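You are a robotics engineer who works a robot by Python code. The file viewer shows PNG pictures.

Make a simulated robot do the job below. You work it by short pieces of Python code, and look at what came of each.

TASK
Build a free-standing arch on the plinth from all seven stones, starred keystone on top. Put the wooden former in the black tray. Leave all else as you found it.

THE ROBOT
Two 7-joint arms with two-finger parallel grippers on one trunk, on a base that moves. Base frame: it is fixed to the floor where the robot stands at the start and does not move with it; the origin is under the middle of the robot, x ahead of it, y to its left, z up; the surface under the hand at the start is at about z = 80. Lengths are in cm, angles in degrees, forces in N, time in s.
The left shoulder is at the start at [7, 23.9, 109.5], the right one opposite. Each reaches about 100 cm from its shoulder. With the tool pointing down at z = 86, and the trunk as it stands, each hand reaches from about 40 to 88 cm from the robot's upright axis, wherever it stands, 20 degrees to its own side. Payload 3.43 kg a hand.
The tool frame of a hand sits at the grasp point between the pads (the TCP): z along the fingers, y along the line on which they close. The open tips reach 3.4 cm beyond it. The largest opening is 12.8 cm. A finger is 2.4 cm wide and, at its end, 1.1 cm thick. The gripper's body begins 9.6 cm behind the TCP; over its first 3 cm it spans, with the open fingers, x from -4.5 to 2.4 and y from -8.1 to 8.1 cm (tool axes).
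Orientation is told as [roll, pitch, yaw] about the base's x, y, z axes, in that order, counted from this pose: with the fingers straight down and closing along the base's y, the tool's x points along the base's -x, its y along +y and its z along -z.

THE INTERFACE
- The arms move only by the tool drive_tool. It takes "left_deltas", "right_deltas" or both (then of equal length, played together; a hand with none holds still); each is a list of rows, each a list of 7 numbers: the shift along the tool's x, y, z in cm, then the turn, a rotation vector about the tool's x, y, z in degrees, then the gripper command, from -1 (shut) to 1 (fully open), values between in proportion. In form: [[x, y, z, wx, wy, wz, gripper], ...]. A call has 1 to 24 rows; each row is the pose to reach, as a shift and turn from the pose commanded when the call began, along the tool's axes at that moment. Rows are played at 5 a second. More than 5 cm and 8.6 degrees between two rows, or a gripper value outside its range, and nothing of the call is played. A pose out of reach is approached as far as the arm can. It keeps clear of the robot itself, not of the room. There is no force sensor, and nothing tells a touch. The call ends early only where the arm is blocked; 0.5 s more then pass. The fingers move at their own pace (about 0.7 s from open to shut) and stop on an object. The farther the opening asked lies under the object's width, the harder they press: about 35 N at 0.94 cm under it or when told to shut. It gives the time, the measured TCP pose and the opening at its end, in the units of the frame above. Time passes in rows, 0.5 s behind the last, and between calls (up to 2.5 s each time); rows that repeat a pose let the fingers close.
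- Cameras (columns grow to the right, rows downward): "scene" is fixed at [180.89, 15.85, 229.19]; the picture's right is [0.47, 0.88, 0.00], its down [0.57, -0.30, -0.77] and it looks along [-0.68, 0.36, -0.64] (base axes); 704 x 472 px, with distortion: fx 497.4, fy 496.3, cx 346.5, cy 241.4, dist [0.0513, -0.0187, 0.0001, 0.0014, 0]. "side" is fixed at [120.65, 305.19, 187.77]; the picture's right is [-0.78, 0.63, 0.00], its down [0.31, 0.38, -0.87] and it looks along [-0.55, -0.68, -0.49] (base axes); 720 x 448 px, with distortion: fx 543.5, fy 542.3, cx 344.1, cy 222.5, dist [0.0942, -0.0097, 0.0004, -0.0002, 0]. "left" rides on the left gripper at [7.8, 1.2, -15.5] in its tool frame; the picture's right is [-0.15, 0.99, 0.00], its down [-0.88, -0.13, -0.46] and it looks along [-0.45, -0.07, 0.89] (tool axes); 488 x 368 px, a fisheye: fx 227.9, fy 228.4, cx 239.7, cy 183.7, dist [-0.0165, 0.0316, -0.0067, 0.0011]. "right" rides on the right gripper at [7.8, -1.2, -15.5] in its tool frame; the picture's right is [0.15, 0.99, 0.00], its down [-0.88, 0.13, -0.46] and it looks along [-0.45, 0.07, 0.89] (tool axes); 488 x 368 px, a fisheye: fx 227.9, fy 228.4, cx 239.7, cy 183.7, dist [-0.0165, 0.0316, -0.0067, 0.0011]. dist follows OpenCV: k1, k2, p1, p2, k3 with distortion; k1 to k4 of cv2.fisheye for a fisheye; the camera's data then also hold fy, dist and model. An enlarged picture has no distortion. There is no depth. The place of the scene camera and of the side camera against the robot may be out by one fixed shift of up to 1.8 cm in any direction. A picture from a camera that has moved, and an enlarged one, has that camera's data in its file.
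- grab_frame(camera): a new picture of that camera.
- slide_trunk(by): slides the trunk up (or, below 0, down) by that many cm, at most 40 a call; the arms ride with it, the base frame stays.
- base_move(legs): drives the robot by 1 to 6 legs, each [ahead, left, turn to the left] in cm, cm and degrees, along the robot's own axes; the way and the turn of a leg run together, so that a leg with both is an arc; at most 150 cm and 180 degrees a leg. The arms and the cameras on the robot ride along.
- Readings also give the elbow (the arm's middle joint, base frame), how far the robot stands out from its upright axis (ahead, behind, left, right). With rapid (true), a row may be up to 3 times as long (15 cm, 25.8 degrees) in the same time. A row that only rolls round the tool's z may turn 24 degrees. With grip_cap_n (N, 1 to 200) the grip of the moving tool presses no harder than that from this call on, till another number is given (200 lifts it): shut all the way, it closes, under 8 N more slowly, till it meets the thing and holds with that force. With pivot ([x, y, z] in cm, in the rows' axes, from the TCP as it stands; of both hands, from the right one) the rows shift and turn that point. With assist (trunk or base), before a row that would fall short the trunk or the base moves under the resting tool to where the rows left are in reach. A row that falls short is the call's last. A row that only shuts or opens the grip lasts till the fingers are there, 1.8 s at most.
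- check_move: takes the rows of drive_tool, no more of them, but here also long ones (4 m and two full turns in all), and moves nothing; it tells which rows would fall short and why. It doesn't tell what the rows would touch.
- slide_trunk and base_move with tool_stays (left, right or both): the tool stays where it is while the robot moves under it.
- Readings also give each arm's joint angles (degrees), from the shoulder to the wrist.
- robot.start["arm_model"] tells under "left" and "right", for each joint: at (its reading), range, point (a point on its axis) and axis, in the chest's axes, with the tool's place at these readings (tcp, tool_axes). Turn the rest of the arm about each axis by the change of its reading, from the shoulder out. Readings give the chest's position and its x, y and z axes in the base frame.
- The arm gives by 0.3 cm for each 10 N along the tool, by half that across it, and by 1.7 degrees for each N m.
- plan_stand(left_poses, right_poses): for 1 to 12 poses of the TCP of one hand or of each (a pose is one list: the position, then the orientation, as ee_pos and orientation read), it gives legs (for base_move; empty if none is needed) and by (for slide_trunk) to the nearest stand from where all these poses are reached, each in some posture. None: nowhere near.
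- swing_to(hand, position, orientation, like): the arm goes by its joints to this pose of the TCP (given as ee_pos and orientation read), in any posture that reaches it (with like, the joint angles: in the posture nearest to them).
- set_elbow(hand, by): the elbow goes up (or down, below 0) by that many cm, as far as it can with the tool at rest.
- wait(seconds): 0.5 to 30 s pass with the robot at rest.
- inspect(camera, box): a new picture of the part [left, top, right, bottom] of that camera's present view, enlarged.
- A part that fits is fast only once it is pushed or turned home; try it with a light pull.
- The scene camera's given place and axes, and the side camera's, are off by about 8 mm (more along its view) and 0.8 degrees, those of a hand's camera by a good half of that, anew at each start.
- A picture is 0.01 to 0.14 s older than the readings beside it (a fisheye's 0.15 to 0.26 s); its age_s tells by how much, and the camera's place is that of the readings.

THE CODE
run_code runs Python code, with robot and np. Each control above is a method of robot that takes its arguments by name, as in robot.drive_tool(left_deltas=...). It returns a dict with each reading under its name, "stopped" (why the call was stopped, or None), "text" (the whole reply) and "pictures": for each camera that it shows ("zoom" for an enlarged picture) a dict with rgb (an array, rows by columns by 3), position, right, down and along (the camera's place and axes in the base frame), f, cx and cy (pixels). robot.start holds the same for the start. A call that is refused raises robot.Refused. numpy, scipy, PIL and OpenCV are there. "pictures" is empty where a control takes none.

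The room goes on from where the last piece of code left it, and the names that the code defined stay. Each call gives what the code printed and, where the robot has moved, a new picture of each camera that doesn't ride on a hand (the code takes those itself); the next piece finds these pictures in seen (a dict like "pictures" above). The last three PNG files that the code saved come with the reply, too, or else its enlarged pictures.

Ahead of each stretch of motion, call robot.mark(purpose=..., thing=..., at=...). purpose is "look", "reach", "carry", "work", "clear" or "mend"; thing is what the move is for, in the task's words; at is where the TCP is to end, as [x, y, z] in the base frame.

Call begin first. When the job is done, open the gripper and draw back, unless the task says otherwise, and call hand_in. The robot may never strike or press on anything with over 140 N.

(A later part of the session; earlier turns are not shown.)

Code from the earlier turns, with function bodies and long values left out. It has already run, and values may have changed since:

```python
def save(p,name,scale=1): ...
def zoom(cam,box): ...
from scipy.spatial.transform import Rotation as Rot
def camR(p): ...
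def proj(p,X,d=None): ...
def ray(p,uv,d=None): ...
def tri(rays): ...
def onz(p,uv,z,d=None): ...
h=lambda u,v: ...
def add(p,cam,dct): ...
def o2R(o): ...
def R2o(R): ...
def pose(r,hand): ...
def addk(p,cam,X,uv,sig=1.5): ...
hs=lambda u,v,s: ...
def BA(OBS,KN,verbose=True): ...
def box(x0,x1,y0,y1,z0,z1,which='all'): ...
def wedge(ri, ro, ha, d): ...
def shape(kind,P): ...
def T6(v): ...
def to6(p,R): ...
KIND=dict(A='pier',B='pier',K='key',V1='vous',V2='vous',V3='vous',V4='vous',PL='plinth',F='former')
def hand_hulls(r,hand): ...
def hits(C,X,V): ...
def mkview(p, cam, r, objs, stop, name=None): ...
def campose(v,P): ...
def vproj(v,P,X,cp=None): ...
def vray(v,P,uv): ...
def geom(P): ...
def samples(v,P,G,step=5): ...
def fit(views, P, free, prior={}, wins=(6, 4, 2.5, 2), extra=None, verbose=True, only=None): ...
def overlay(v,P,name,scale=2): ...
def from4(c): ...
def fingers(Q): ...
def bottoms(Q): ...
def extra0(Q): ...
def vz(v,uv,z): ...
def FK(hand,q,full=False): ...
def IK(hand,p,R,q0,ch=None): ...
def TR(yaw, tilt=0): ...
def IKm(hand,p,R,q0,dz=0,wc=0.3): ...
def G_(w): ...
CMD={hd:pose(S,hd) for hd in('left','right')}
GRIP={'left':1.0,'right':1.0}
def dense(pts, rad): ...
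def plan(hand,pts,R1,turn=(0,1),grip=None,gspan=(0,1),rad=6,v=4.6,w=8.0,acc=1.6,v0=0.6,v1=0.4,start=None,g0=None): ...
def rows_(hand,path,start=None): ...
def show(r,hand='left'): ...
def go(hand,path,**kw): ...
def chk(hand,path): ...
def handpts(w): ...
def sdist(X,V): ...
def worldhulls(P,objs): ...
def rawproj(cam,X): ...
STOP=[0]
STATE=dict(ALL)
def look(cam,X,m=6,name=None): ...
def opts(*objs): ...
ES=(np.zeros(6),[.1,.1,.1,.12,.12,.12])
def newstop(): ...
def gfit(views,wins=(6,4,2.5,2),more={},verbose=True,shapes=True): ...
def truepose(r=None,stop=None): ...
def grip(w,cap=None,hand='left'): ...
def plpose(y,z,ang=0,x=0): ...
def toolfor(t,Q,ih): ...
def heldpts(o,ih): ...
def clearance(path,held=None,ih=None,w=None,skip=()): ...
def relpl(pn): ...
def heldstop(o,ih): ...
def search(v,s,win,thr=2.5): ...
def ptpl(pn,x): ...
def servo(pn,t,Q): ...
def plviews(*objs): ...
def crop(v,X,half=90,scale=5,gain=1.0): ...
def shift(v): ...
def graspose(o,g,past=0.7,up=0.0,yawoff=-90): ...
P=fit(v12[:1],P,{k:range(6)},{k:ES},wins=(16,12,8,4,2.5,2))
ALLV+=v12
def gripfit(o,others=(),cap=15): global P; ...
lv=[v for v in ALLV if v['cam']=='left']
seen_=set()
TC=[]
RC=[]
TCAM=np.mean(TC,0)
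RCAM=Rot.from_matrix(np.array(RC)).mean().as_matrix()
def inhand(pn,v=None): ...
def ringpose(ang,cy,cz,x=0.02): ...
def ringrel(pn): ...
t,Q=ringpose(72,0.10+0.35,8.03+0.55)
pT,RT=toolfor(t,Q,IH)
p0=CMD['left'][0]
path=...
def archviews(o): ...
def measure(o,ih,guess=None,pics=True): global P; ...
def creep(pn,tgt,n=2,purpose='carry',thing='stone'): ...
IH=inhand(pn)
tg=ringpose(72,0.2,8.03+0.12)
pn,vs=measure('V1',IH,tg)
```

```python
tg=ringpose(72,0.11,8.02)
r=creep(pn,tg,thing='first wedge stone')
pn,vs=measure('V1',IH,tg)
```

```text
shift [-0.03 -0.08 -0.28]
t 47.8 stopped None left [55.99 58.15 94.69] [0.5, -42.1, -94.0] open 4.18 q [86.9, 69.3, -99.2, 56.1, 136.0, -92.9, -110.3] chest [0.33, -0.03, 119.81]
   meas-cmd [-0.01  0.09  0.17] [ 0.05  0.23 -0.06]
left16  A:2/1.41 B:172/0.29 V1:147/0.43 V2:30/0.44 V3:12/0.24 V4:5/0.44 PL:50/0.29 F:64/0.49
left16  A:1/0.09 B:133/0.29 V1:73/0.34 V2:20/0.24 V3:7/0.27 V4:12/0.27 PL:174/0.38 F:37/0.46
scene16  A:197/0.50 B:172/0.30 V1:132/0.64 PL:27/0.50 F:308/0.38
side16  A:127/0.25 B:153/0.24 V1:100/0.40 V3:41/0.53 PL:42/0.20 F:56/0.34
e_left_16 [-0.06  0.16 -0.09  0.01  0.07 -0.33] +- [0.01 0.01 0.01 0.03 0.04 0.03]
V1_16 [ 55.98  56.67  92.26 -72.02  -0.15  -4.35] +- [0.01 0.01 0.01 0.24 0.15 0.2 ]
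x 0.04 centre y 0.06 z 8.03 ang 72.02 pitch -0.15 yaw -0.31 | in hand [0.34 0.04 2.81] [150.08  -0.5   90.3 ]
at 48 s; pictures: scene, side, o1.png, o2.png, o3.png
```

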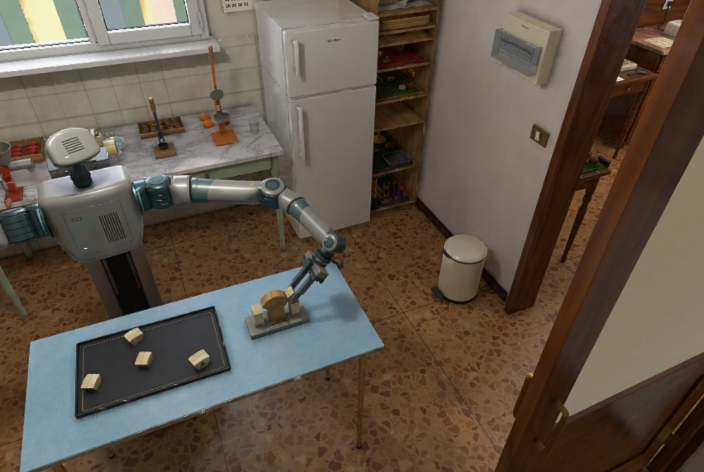

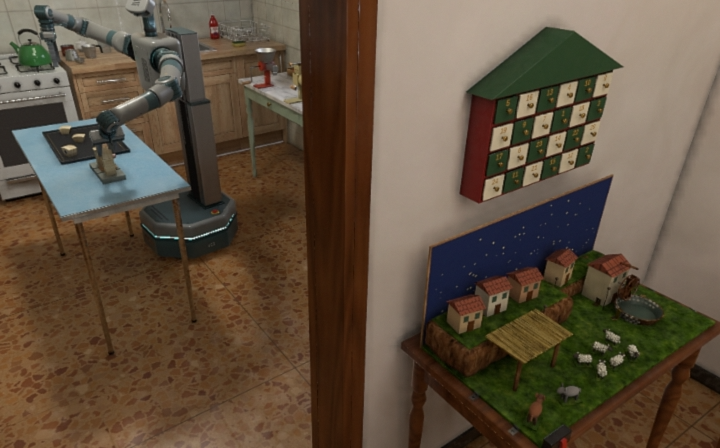

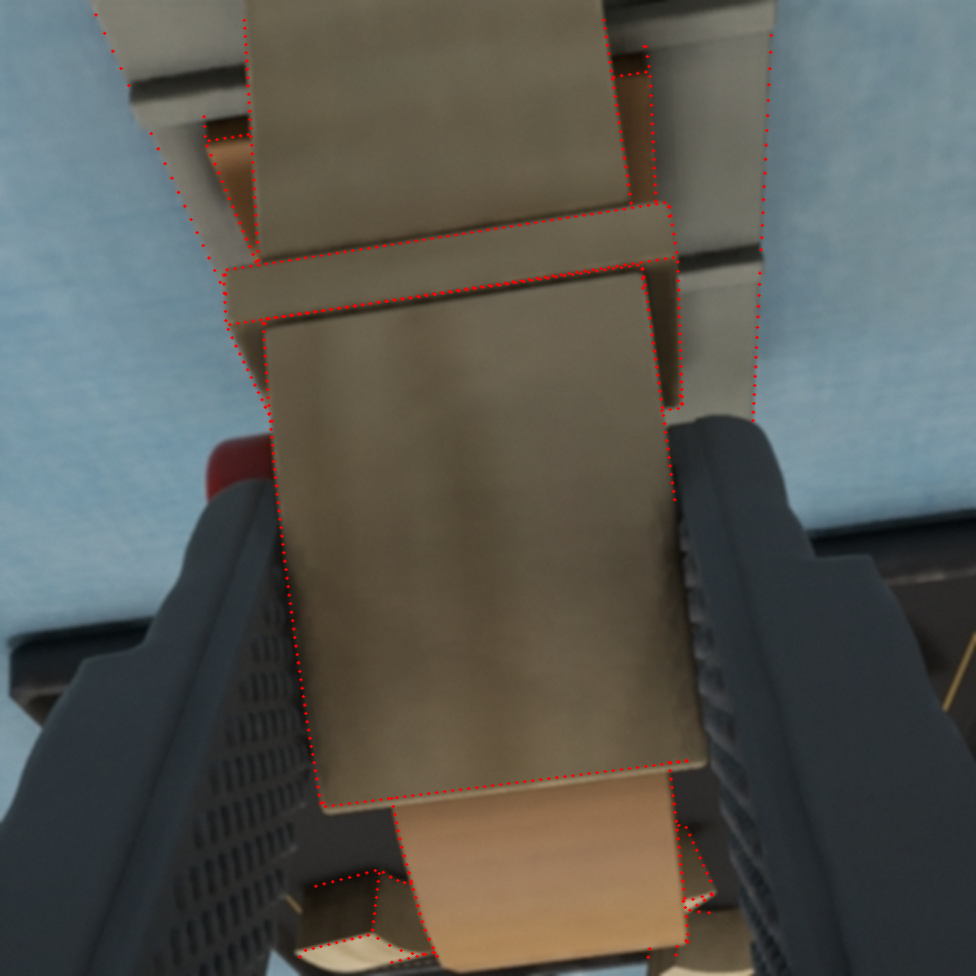

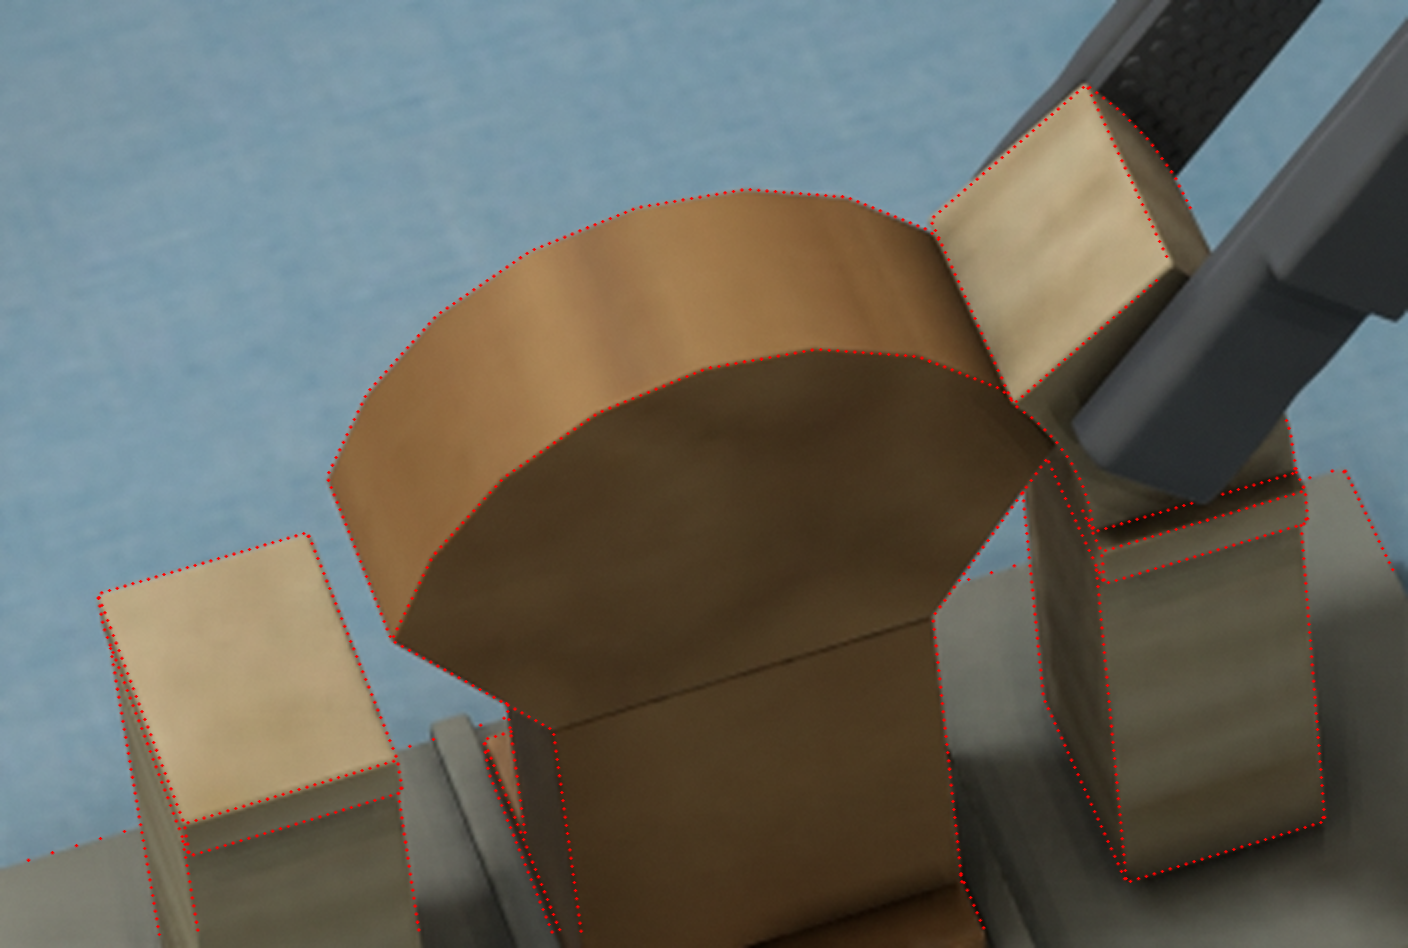

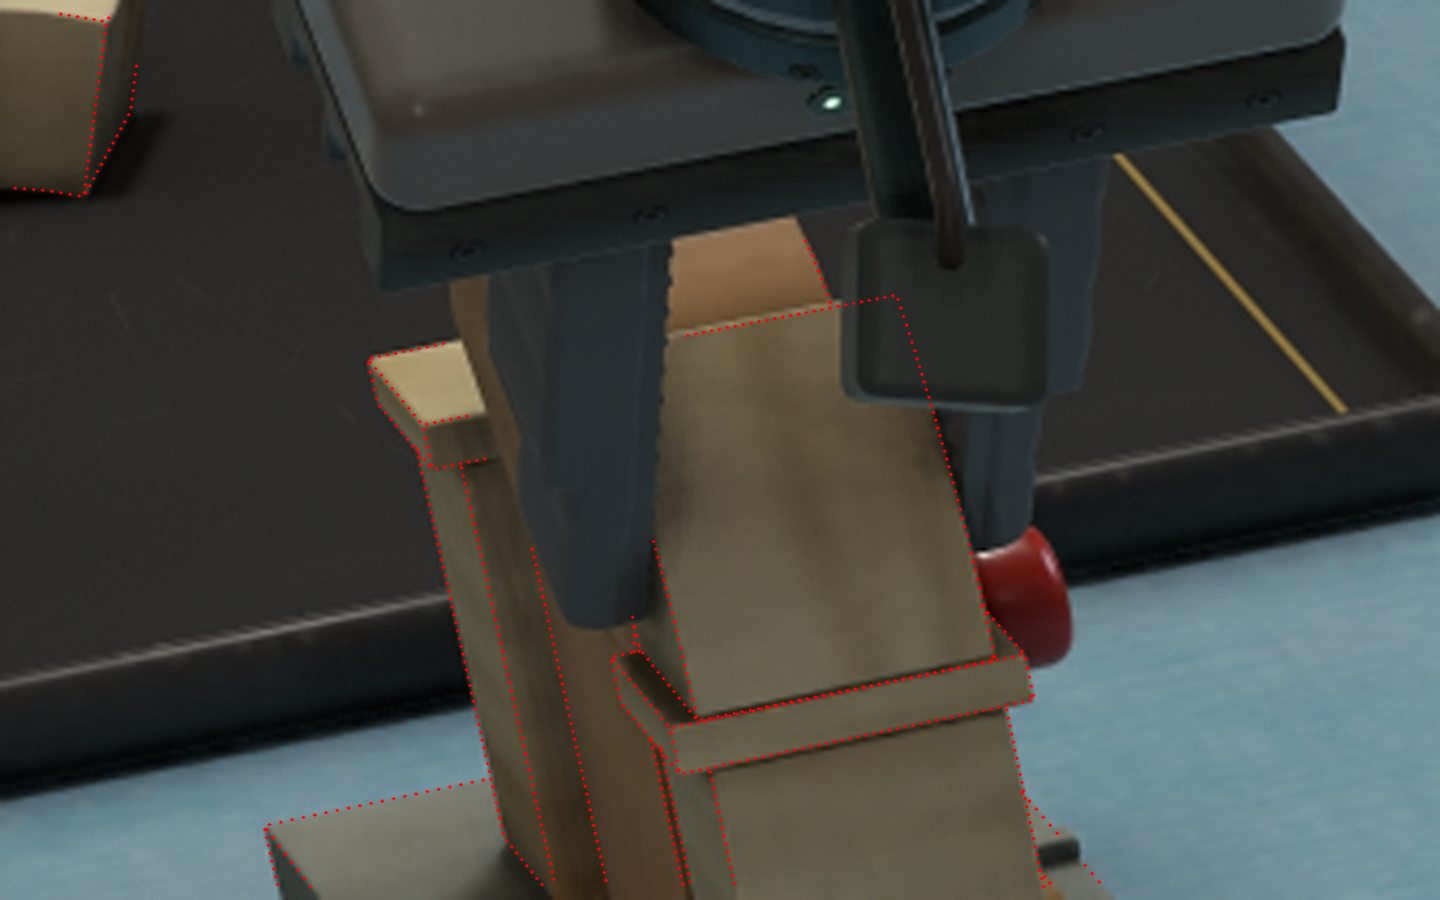

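```python
def inhandQ(Q,pn,v):
    C,R=campose(v,Q);d=Q['c_left'];R=R@Rot.from_rotvec(np.radians(d[3:])).as_matrix().T;C=C-R@d[:3]
    Rt=R@RCAM.T;p=C-Rt@TCAM;t,A=T6(Q[pn]);return Rt.T@(t-p),Rt.T@A
def tie(pn,v,ih,s=0.004,a=0.05):
    def f(Q):
        b=inhandQ(Q,pn,v);return np.r_[(b[0]-ih[0])/s,Rot.from_matrix(b[1]@ih[1].T).as_rotvec(degrees=True)/a]
    return f
k='e_left_%d'%STOP[0]
P=fit(vs,P,{k:range(6),pn:range(6)},{k:ES},wins=(3,2.5,2),extra=tie(pn,vs[0],IH));print(ringrel(pn));overlay(vs[0],P,'o1.png')
```

```text
left16  B:171/0.33 V1:147/0.23 V2:30/0.38 V3:12/0.36 V4:5/0.63 PL:50/0.41 F:66/0.56
left16  B:133/0.26 V1:71/0.22 V2:21/0.27 V3:7/0.30 V4:12/0.24 PL:174/0.38 F:37/0.46
scene16  A:197/0.50 B:172/0.30 V1:132/0.48 PL:27/0.50 F:309/0.38
side16  A:127/0.25 B:153/0.24 V1:97/0.43 V3:41/0.53 PL:42/0.20 F:55/0.34
e_left_16 [-0.04  0.18 -0.08  0.01  0.12 -0.32] +- [0.01 0.01 0.01 0.03 0.04 0.03]
V1_16 [ 56.    56.65  92.35 -71.98  -0.06  -3.93] +- [0.   0.01 0.01 0.05 0.06 0.06]
x 0.07 centre y 0.03 z 8.11 ang 71.98 pitch -0.06 yaw 0.12
at 48 s; pictures: o1.png
```

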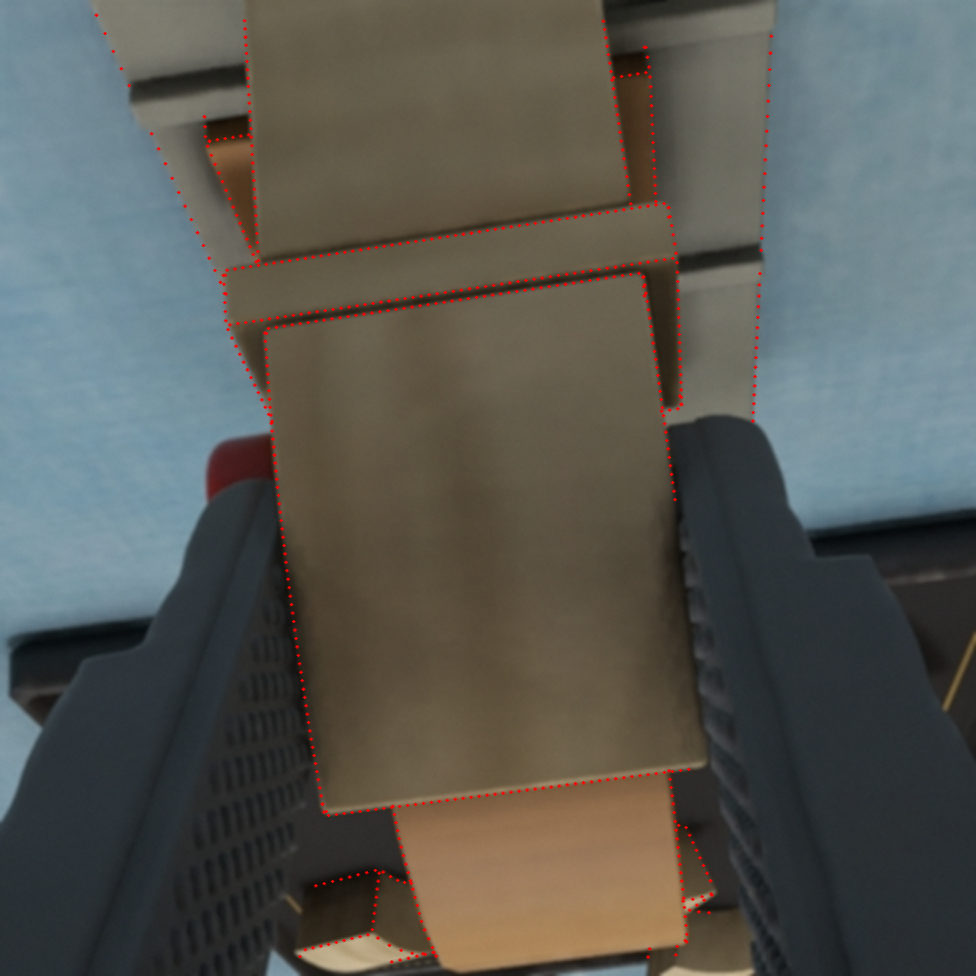

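```python
p,R=CMD['left'];pe=p+[-0.02,0.05,-0.08]
robot.mark(purpose='carry',thing='first wedge stone',at=[float(x) for x in pe])
r=go('left',[(pe,R,-1),(pe,R,-1),(pe,R,G_(5.8))])
def placed(o,guess):
    global P
    k=newstop();pn=o+'_s';P[pn]=to6(*guess);STATE[o]=pn;vs=archviews(o)
    P=fit(vs[:2],P,{k:range(6)},{k:ES},wins=(16,12,8,4),verbose=False)
    P=fit(vs,P,{k:range(6),pn:range(6)},{k:ES,pn:(P[pn].copy(),[1,1,1,1.5,1.5,1.5])},wins=(5,3,2.5,2));ALLV.extend(vs);print(ringrel(pn))
    overlay(vs[0],P,'o1.png');overlay(vs[2],P,'o2.png');return vs
vs=placed('V1',ringpose(72,0.07,8.03,0.05))
pG,RG=graspose('V3',30);print(pG,R2o(RG))
path=plan('left',[pe-R[:,2]*5.5+[0,0,1],[54,50,104],[51,25,99],pG+[0,0,7],pG],RG,turn=(0.06,0.85),rad=[4,8,10,4],v=4.5,acc=1.2,v0=0.5,v1=0.2)
clearance(path);chk('left',path)
```

```text
t 48.6 stopped None left [55.89 58.16 94.29] [0.9, -42.4, -94.1] open 5.78 q [86.3, 69.4, -99.0, 56.0, 136.3, -92.6, -110.7] chest [0.32, -0.03, 119.81]
   meas-cmd [-0.09  0.05 -0.15] [-0.27 -0.04  0.11]
left17  B:165/0.17 V1:172/0.29 V2:53/0.23 V3:8/0.26 V4:31/0.22 PL:52/0.29 F:68/0.83
left17  B:132/0.32 V1:87/0.39 V2:26/0.20 V3:4/0.81 V4:18/0.26 PL:181/0.37 F:39/0.65
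scene17  A:196/0.50 B:161/0.35 V1:110/0.52 PL:26/0.57 F:311/0.44
side17  A:93/0.30 B:150/0.32 V1:116/0.39 V3:42/0.57 PL:42/0.18 F:48/0.40
e_left_17 [-0.16  0.24 -0.17  0.07  0.11  0.1 ] +- [0.01 0.01 0.01 0.02 0.04 0.02]
V1_s [ 55.93  56.68  92.25 -72.03   0.01  -4.03] +- [0.01 0.01 0.01 0.25 0.14 0.19]
x -0.01 centre y 0.06 z 8.01 ang 72.03 pitch 0.01 yaw 0.02
[51.62  1.72 84.6 ] [ -0.   -30.   -27.15]
21 rows V1:0.8/z91.9 V1:0.8/z93.7 V1:1.9/z96.8 F:4.0/z98.5 F:4.0/z99.5 F:4.5/z99.6 F:5.8/z99.1 F:7.9/z98.2 A:7.3/z97.3 A:8.7/z96.4 A:10.5/z95.3 K:9.9/z94.2 K:8.5/z93.0 K:6.8/z91.6 V3:7.1/z90.3 V3:5.5/z89.1 V3:3.4/z87.2 V3:1.0/z84.7 V3:0.8/z82.8 V3:0.8/z81.6 V3:0.8/z81.1
21 rows: every row is in reach
at 49 s; pictures: scene, side, o1.png, o2.png
```

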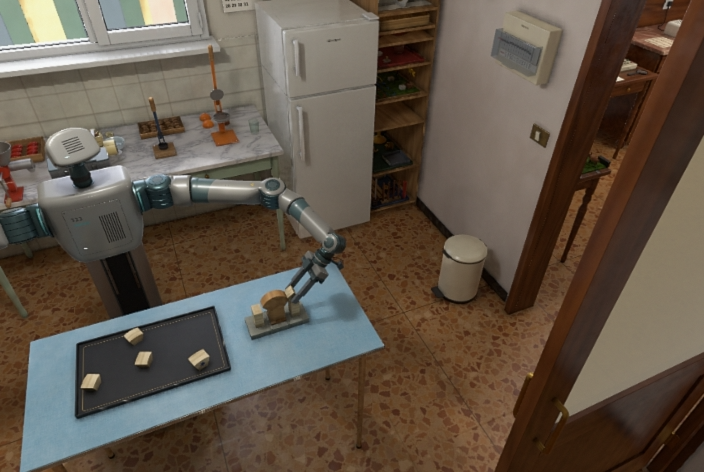

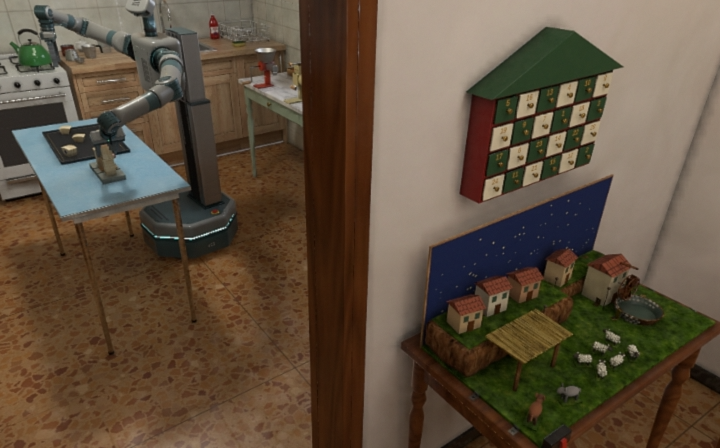

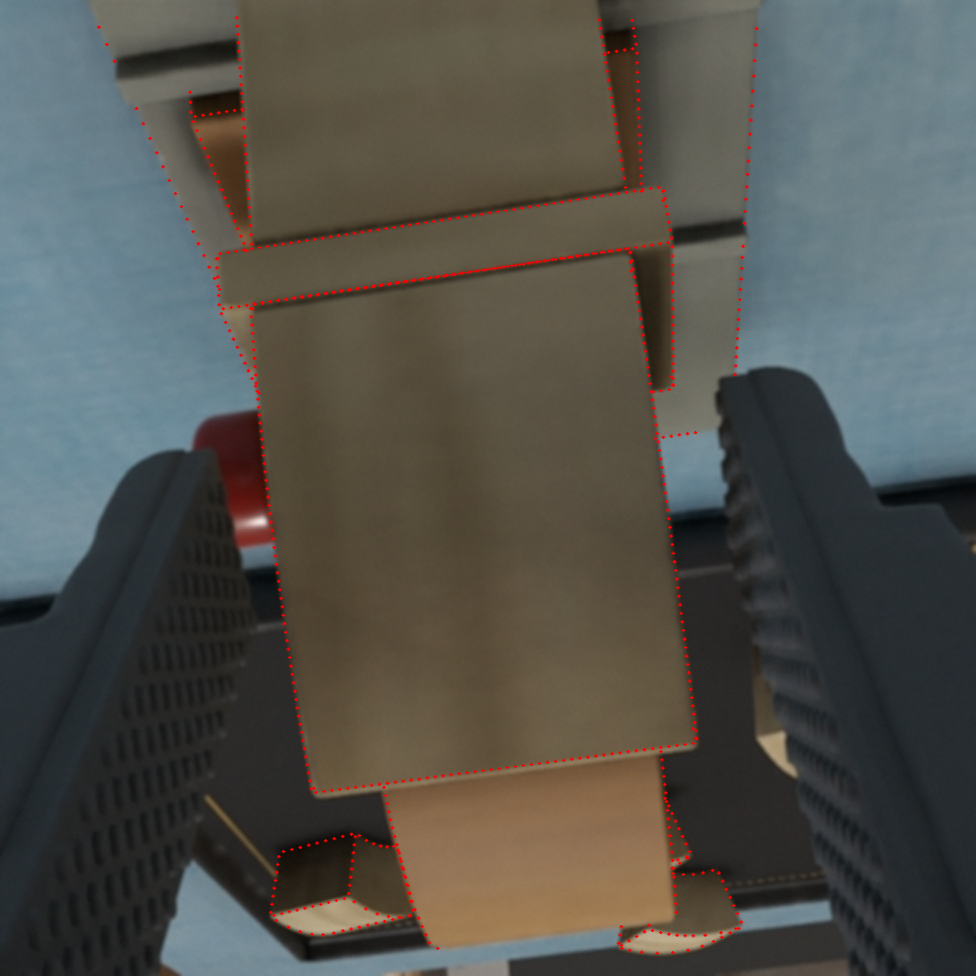

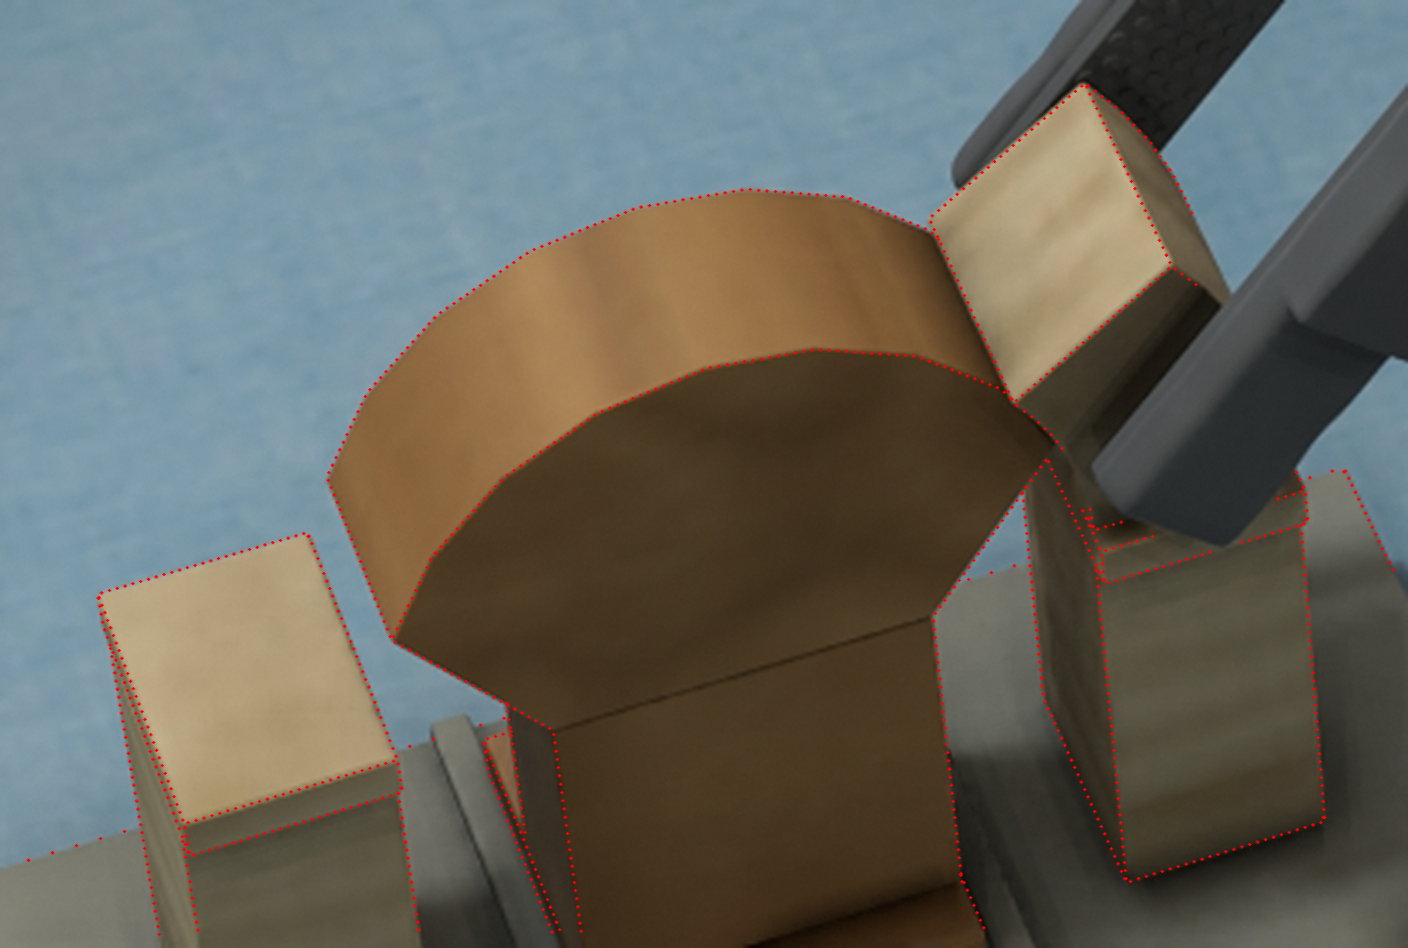

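```python
robot.mark(purpose='reach',thing='second wedge stone',at=[float(x) for x in pG])
r=go('left',path)
def archpts():
    X=opts('A','B','F');return np.r_[X[X[:,2]>88],[plpose(0,18.2)[0],plpose(8,14)[0],plpose(-8,14)[0]]]
def atgrasp(o,refit=()):
    global P
    k=newstop();vs=[look('left',opts(o),m=25),look('scene',archpts(),m=3),look('side',archpts(),m=3)]
    P=fit(vs[:1],P,{k:range(6)},{k:ES},wins=(16,12,8,4,2.5,2),verbose=False);ALLV.extend(vs);print('stone in hand frame',inhand(STATE[o])[0])
    if refit:
        P=fit(vs[1:],P,{STATE[q]:range(6) for q in refit},{STATE[q]:(P[STATE[q]].copy(),[.5,.5,.5,1,1,1]) for q in refit},wins=(5,3,2.5,2))
        for q in refit: print(q,ringrel(STATE[q]) if KIND[q] in('vous','key') else relpl(STATE[q]))
    overlay(vs[0],P,'o1.png');overlay(vs[1],P,'o2.png');overlay(vs[2],P,'o3.png');return vs
vs=atgrasp('V3',['V1','F','A','B'])
```

```text
t 54.0 stopped None left [51.64  1.61 84.62] [0.1, -30.1, -27.2] open 5.78 q [82.3, 25.4, -107.4, 127.9, 40.5, -74.1, 85.9] chest [0.34, -0.09, 119.34]
   meas-cmd [ 0.02 -0.11  0.02] [ 0.03 -0.13  0.  ]
stone in hand frame [-0.04  0.23  2.63]
scene18  A:187/0.24 B:172/0.34 V1:146/0.31 PL:31/0.50 F:276/0.17
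side18  A:101/0.28 B:117/0.25 K:37/0.13 V1:125/0.25 V2:119/0.26 V3:62/0.42 PL:32/0.09 F:99/0.23
V1_s [ 55.94  56.66  92.33 -71.93   0.06  -3.53] +- [0.01 0.01 0.01 0.25 0.18 0.2 ]
F [55.47 49.8  82.   -0.01 -0.26 -3.75] +- [0.02 0.01 0.01 0.09 0.11 0.09]
A_s [54.96 42.72 90.01  0.17  0.06 -3.95] +- [0.01 0.01 0.02 0.17 0.15 0.15]
B_s [55.99 56.91 90.03 -0.02 -0.11 -4.05] +- [0.01 0.01 0.01 0.15 0.14 0.18]
V1 x 0.01 centre y 0.04 z 8.08 ang 71.93 pitch 0.06 yaw 0.51
F (array([ 0.03, -0.03, -0.03]), array([-0.01, -0.26,  0.3 ]))
A (array([ 0.01, -7.12,  7.98]), array([0.17, 0.06, 0.1 ]))
B (array([0.04, 7.1 , 8.  ]), array([-0.02, -0.11, -0.  ]))
at 54 s; pictures: scene, side, o1.png, o2.png, o3.png
```

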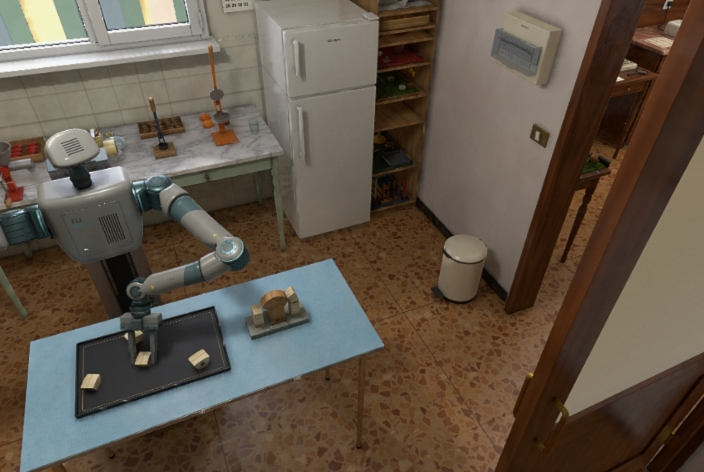

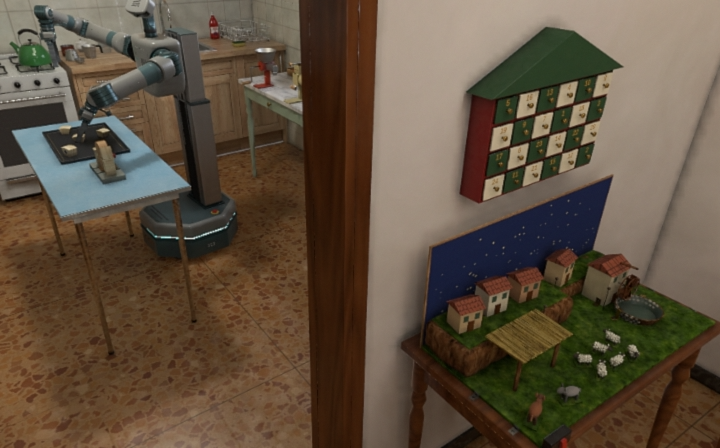

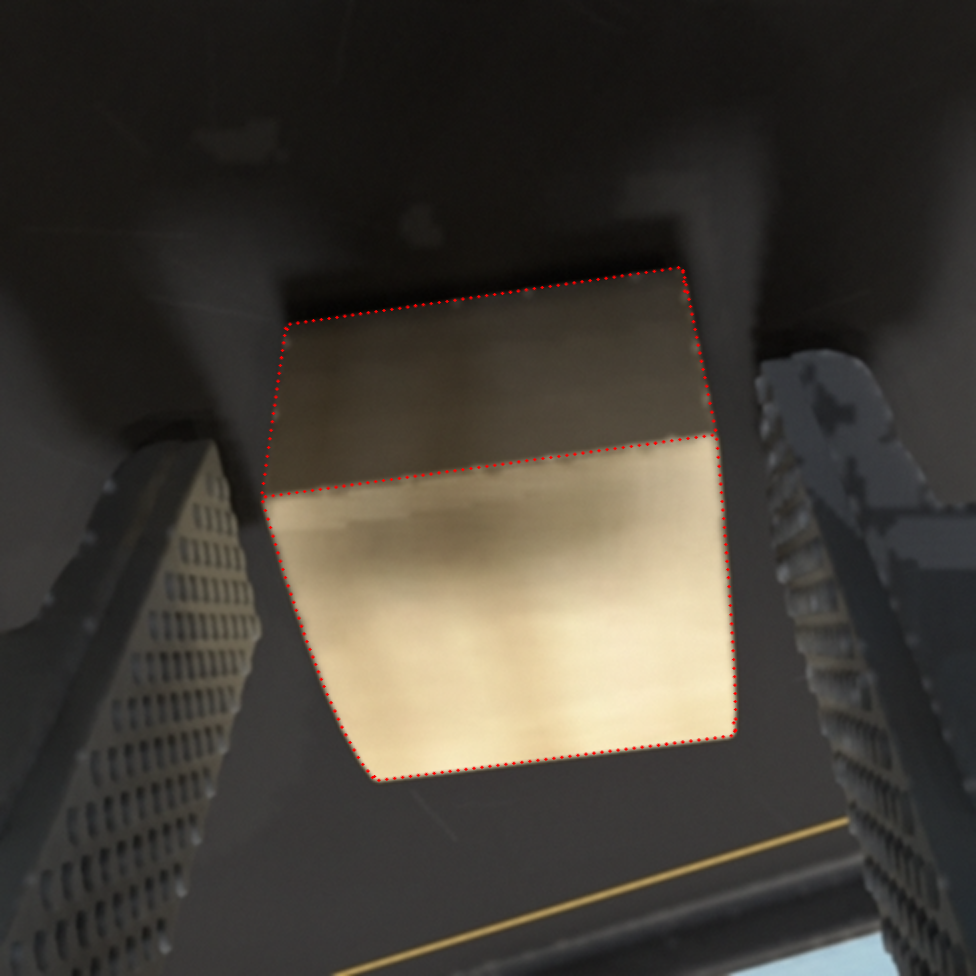

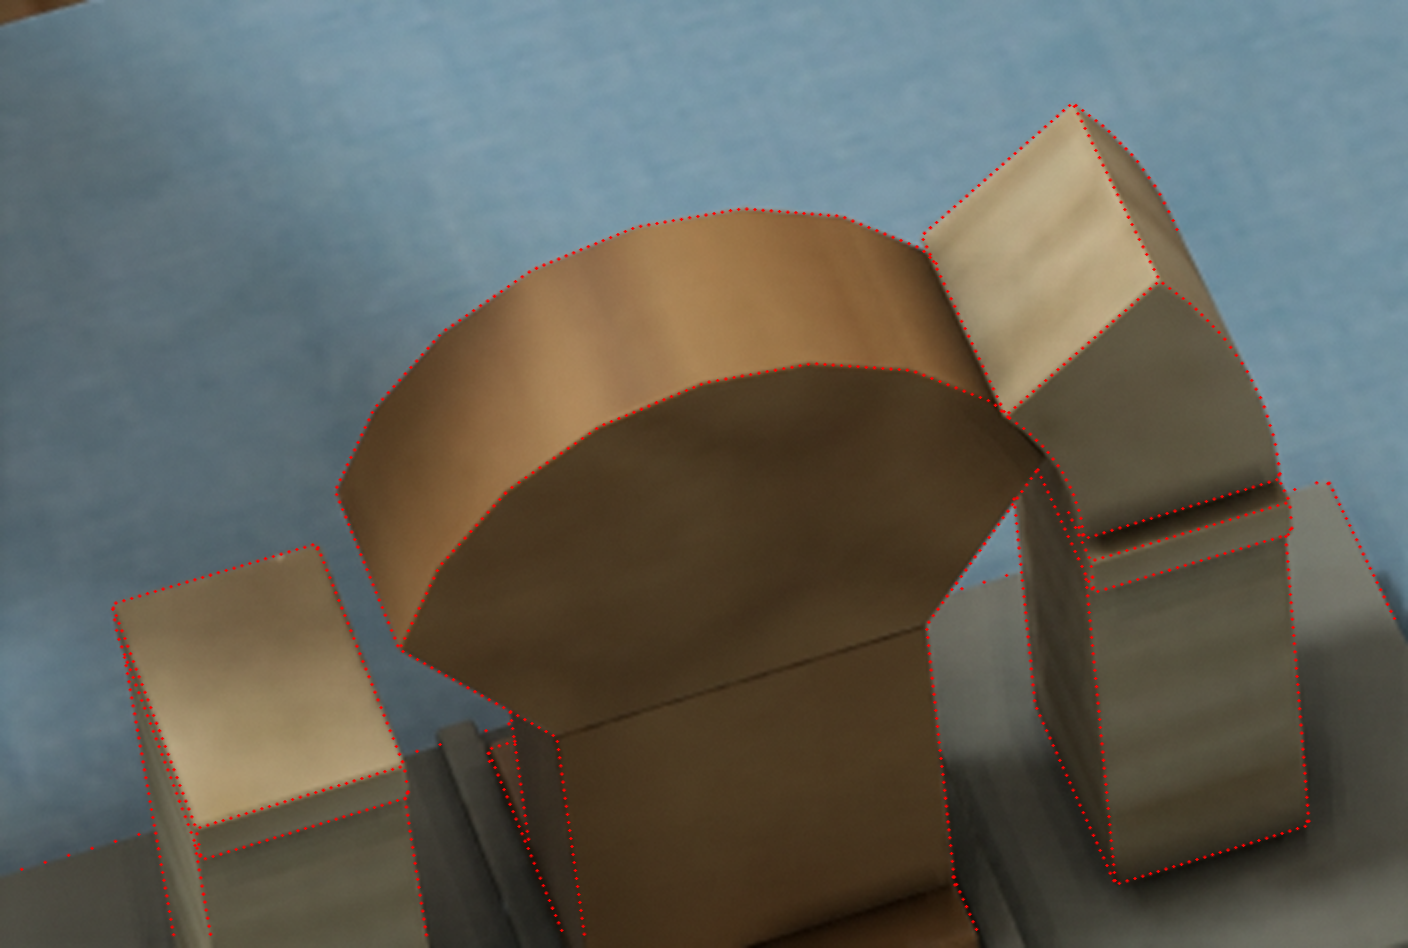

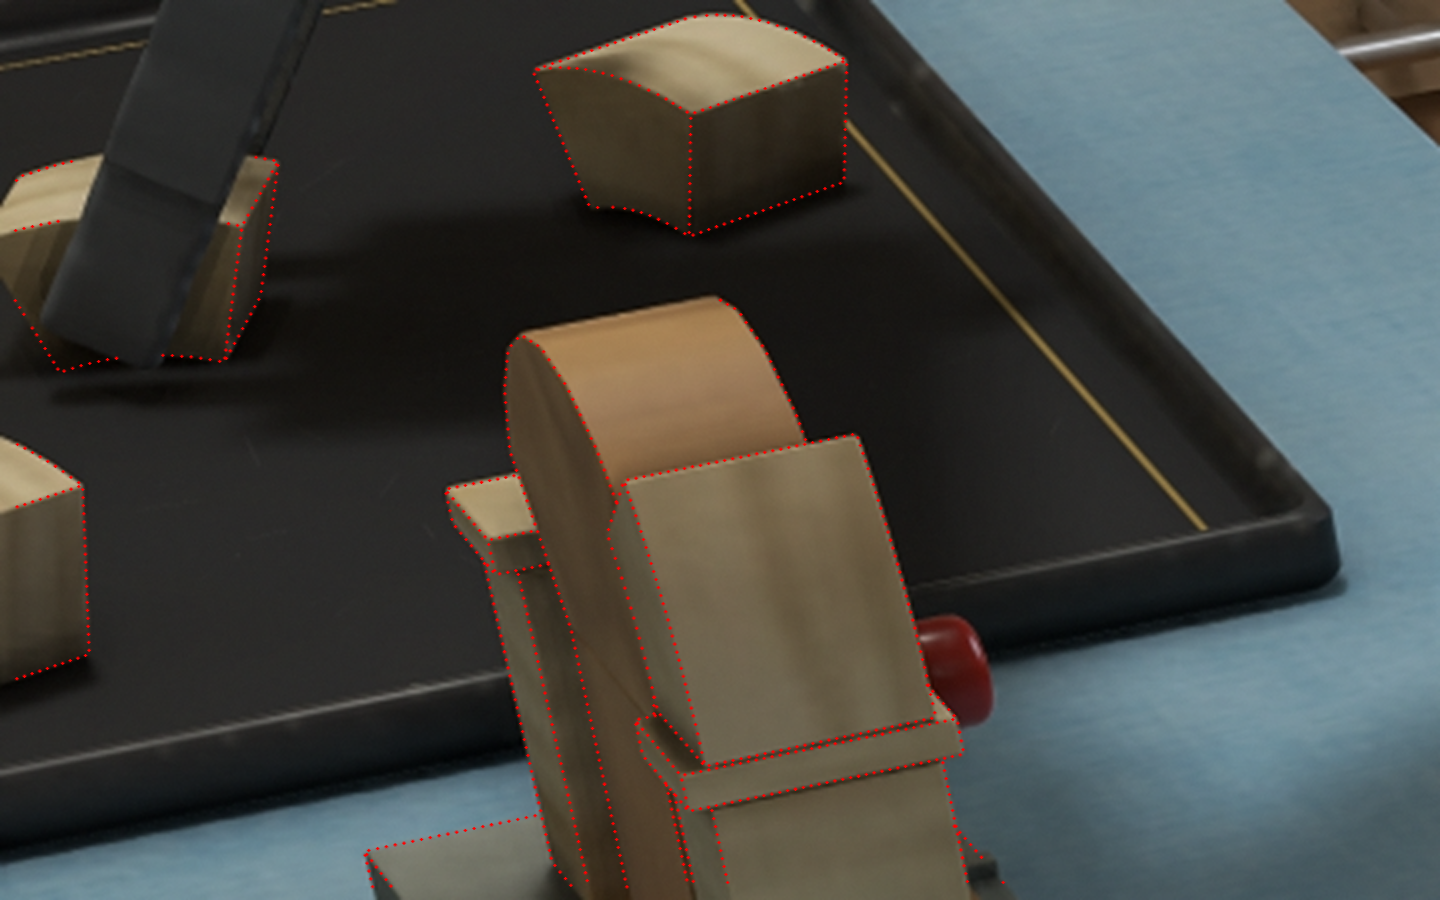

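```python
P['F']=to6(*plpose(-0.01,0,0,0.01))
IH=gripfit('V3');IH=inhand(STATE['V3'])
t,Q=ringpose(-72,-0.10-0.35,8.08+0.45);pT,RT=toolfor(t,Q,IH);print(pT,R2o(RT),RT[:,2],RT[:,0])
p0=CMD['left'][0]
path=plan('left',[p0+[0,0,6.5],[53,25,97],pT+[0,-2.5,3.2],pT],RT,turn=(0.07,0.85),rad=[5,8,3],v=4.2,acc=1.0,v0=0.4,v1=0.2,w=8.2)
clearance(path,'V3',IH,w=4.2);chk('left',path)
```

```text
t 55.1 stopped None left [51.51  1.62 84.73] [0.1, -29.9, -27.2] open 4.18 q [82.3, 25.4, -107.4, 127.9, 40.8, -74.1, 85.8] chest [0.34, -0.1, 119.34]
   meas-cmd [-0.11 -0.1   0.13] [0.12 0.05 0.  ]
left19  V3:188/0.14
scene19  K:21/0.16 V2:36/0.12 V3:81/0.12 V4:58/0.17
side19  A:65/0.31 B:73/0.40 K:106/0.19 V1:91/0.49 V2:88/0.22 V3:66/0.21 V4:86/0.12 PL:12/0.33 F:70/0.32
e_left_19 [-0.12 -0.03 -0.09  0.02  0.05 -0.  ] +- [0.02 0.02 0.02 0.11 0.11 0.12]
V3_19 [52.8   1.15 82.27 -0.38  0.08 62.94] +- [0.01 0.01 0.01 0.13 0.18 0.2 ]
Traceback (most recent call last):
  File "code43", line 3, in <module>
    IH=gripfit('V3');IH=inhand(STATE['V3'])
  File "code35", line 11, in gripfit
    P=fit(vs,P,{k:range(6),pn:range(6)},{k:ES,pn:(old,[.2,.2,.05,.5,.5,1])},wins=(5,3,2.5,2));ih=inhand(pn)
                                                                                                 ~~~~~~^^^^
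  File "code36", line 8, in inhand
    v=v or [v for v in ALLV if v['cam']=='left' and v['stop']==STOP[0]][-1]
           ~~~~~~~~~~~~~~~~~~~~~~~~~~~~~~~~~~~~~~~~~~~~~~~~~~~~~~~~~~~~^^^^
IndexError: list index out of range
at 55 s; pictures: scene, side, 151_zoom.png, 152_zoom.png, 153_zoom.png
```

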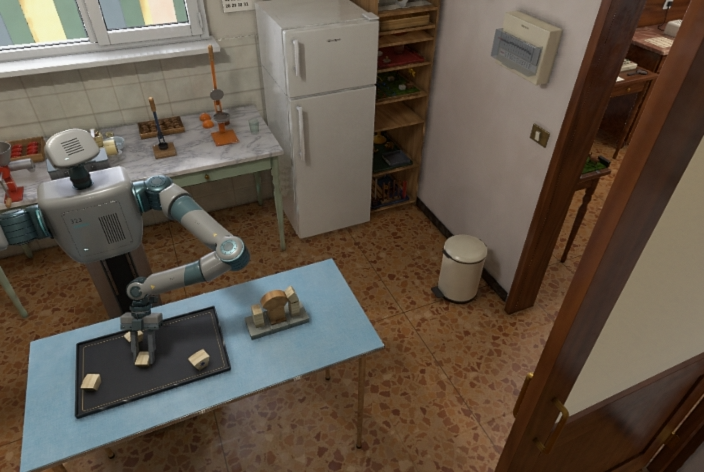

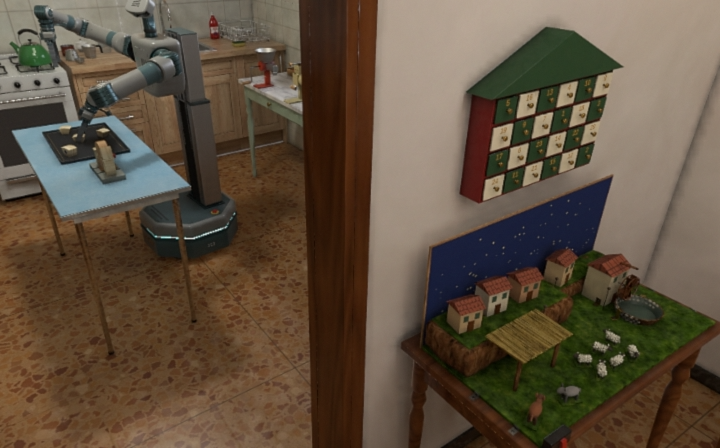

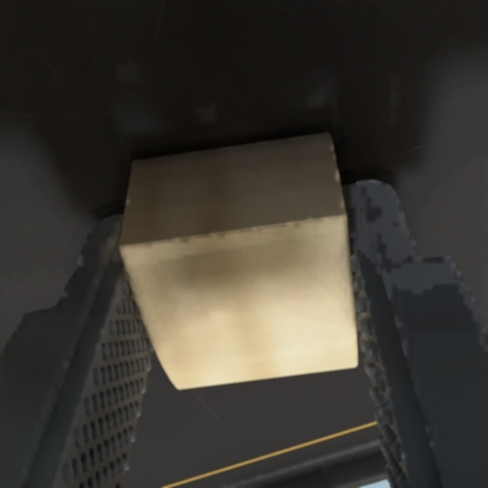

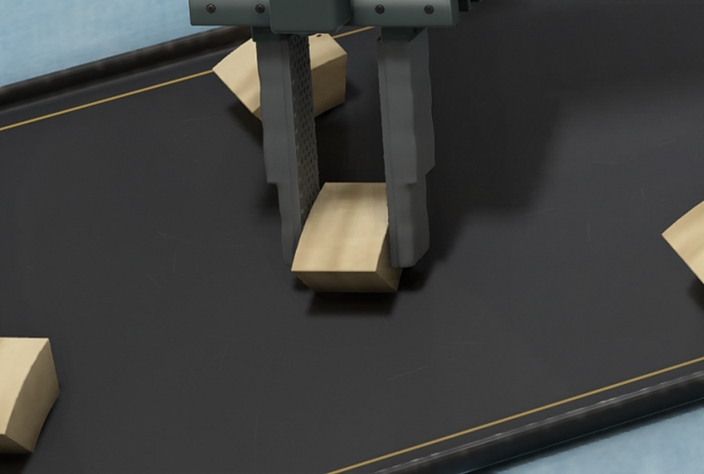

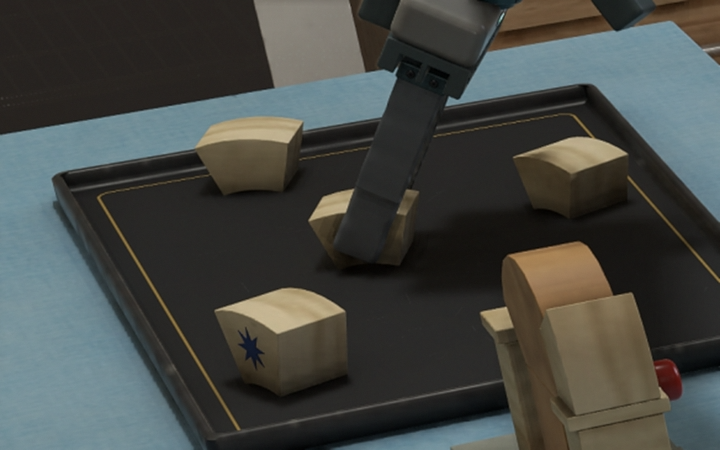

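```python
def gripfit(o,cap=15):
    global P
    r=grip(0,cap=cap)
    k=newstop();pn='%s_%d'%(o,STOP[0]);P[pn]=P[STATE[o]].copy();old=P[pn].copy();STATE[o]=pn
    vs=[look('left',opts(o),m=25),look('scene',opts(o),m=25),look('side',opts(o),m=20)];ALLV.extend(vs)
    P=fit(vs,P,{k:range(6)},{k:ES},wins=(16,12,8,4),verbose=False)
    P=fit(vs,P,{k:range(6),pn:range(6)},{k:ES,pn:(old,[.2,.2,.05,.5,.5,1])},wins=(5,3,2.5,2));ih=inhand(pn)
    print('moved',P[pn]-old,'in hand',ih[0],Rot.from_matrix(ih[1]).as_euler('xyz',degrees=True));overlay(vs[0],P,'o1.png')
    return ih
v=look('left',opts('V3'),m=25);ALLV.append(v);IH=inhand(STATE['V3']);print(IH[0]);overlay(v,P,'o1.png')
t,Q=ringpose(-72,-0.10-0.35,8.08+0.45);pT,RT=toolfor(t,Q,IH);print(pT,R2o(RT),RT[:,2],RT[:,0])
p0=CMD['left'][0]
path=plan('left',[p0+[0,0,6.5],[53,25,97],pT+[0,-2.5,3.2],pT],RT,turn=(0.07,0.85),rad=[5,8,3],v=4.2,acc=1.0,v0=0.4,v1=0.2,w=8.2)
clearance(path,'V3',IH,w=4.2);chk('left',path)
```

```text
[-0.    0.06  2.66]
[54.77 40.8  94.73] [ -0.01  42.56 -94.15] [ 0.05  0.67 -0.74] [0.05 0.73 0.68]
20 rows V2:4.4/z81.2 V2:5.1/z82.9 V2:6.0/z85.3 K:7.5/z87.1 K:6.6/z87.7 K:6.2/z88.1 K:5.6/z88.6 K:5.1/z89.1 K:5.7/z89.7 K:6.6/z90.3 K:7.6/z90.9 K:9.0/z91.5 A:9.1/z92.2 A:6.1/z92.9 A:3.8/z93.4 A:3.5/z93.5 A:2.7/z92.7 F:1.4/z91.7 F:0.8/z90.9 A:0.5/z90.6
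20 rows: every row is in reach
at 55 s; pictures: scene, side, o1.png
```

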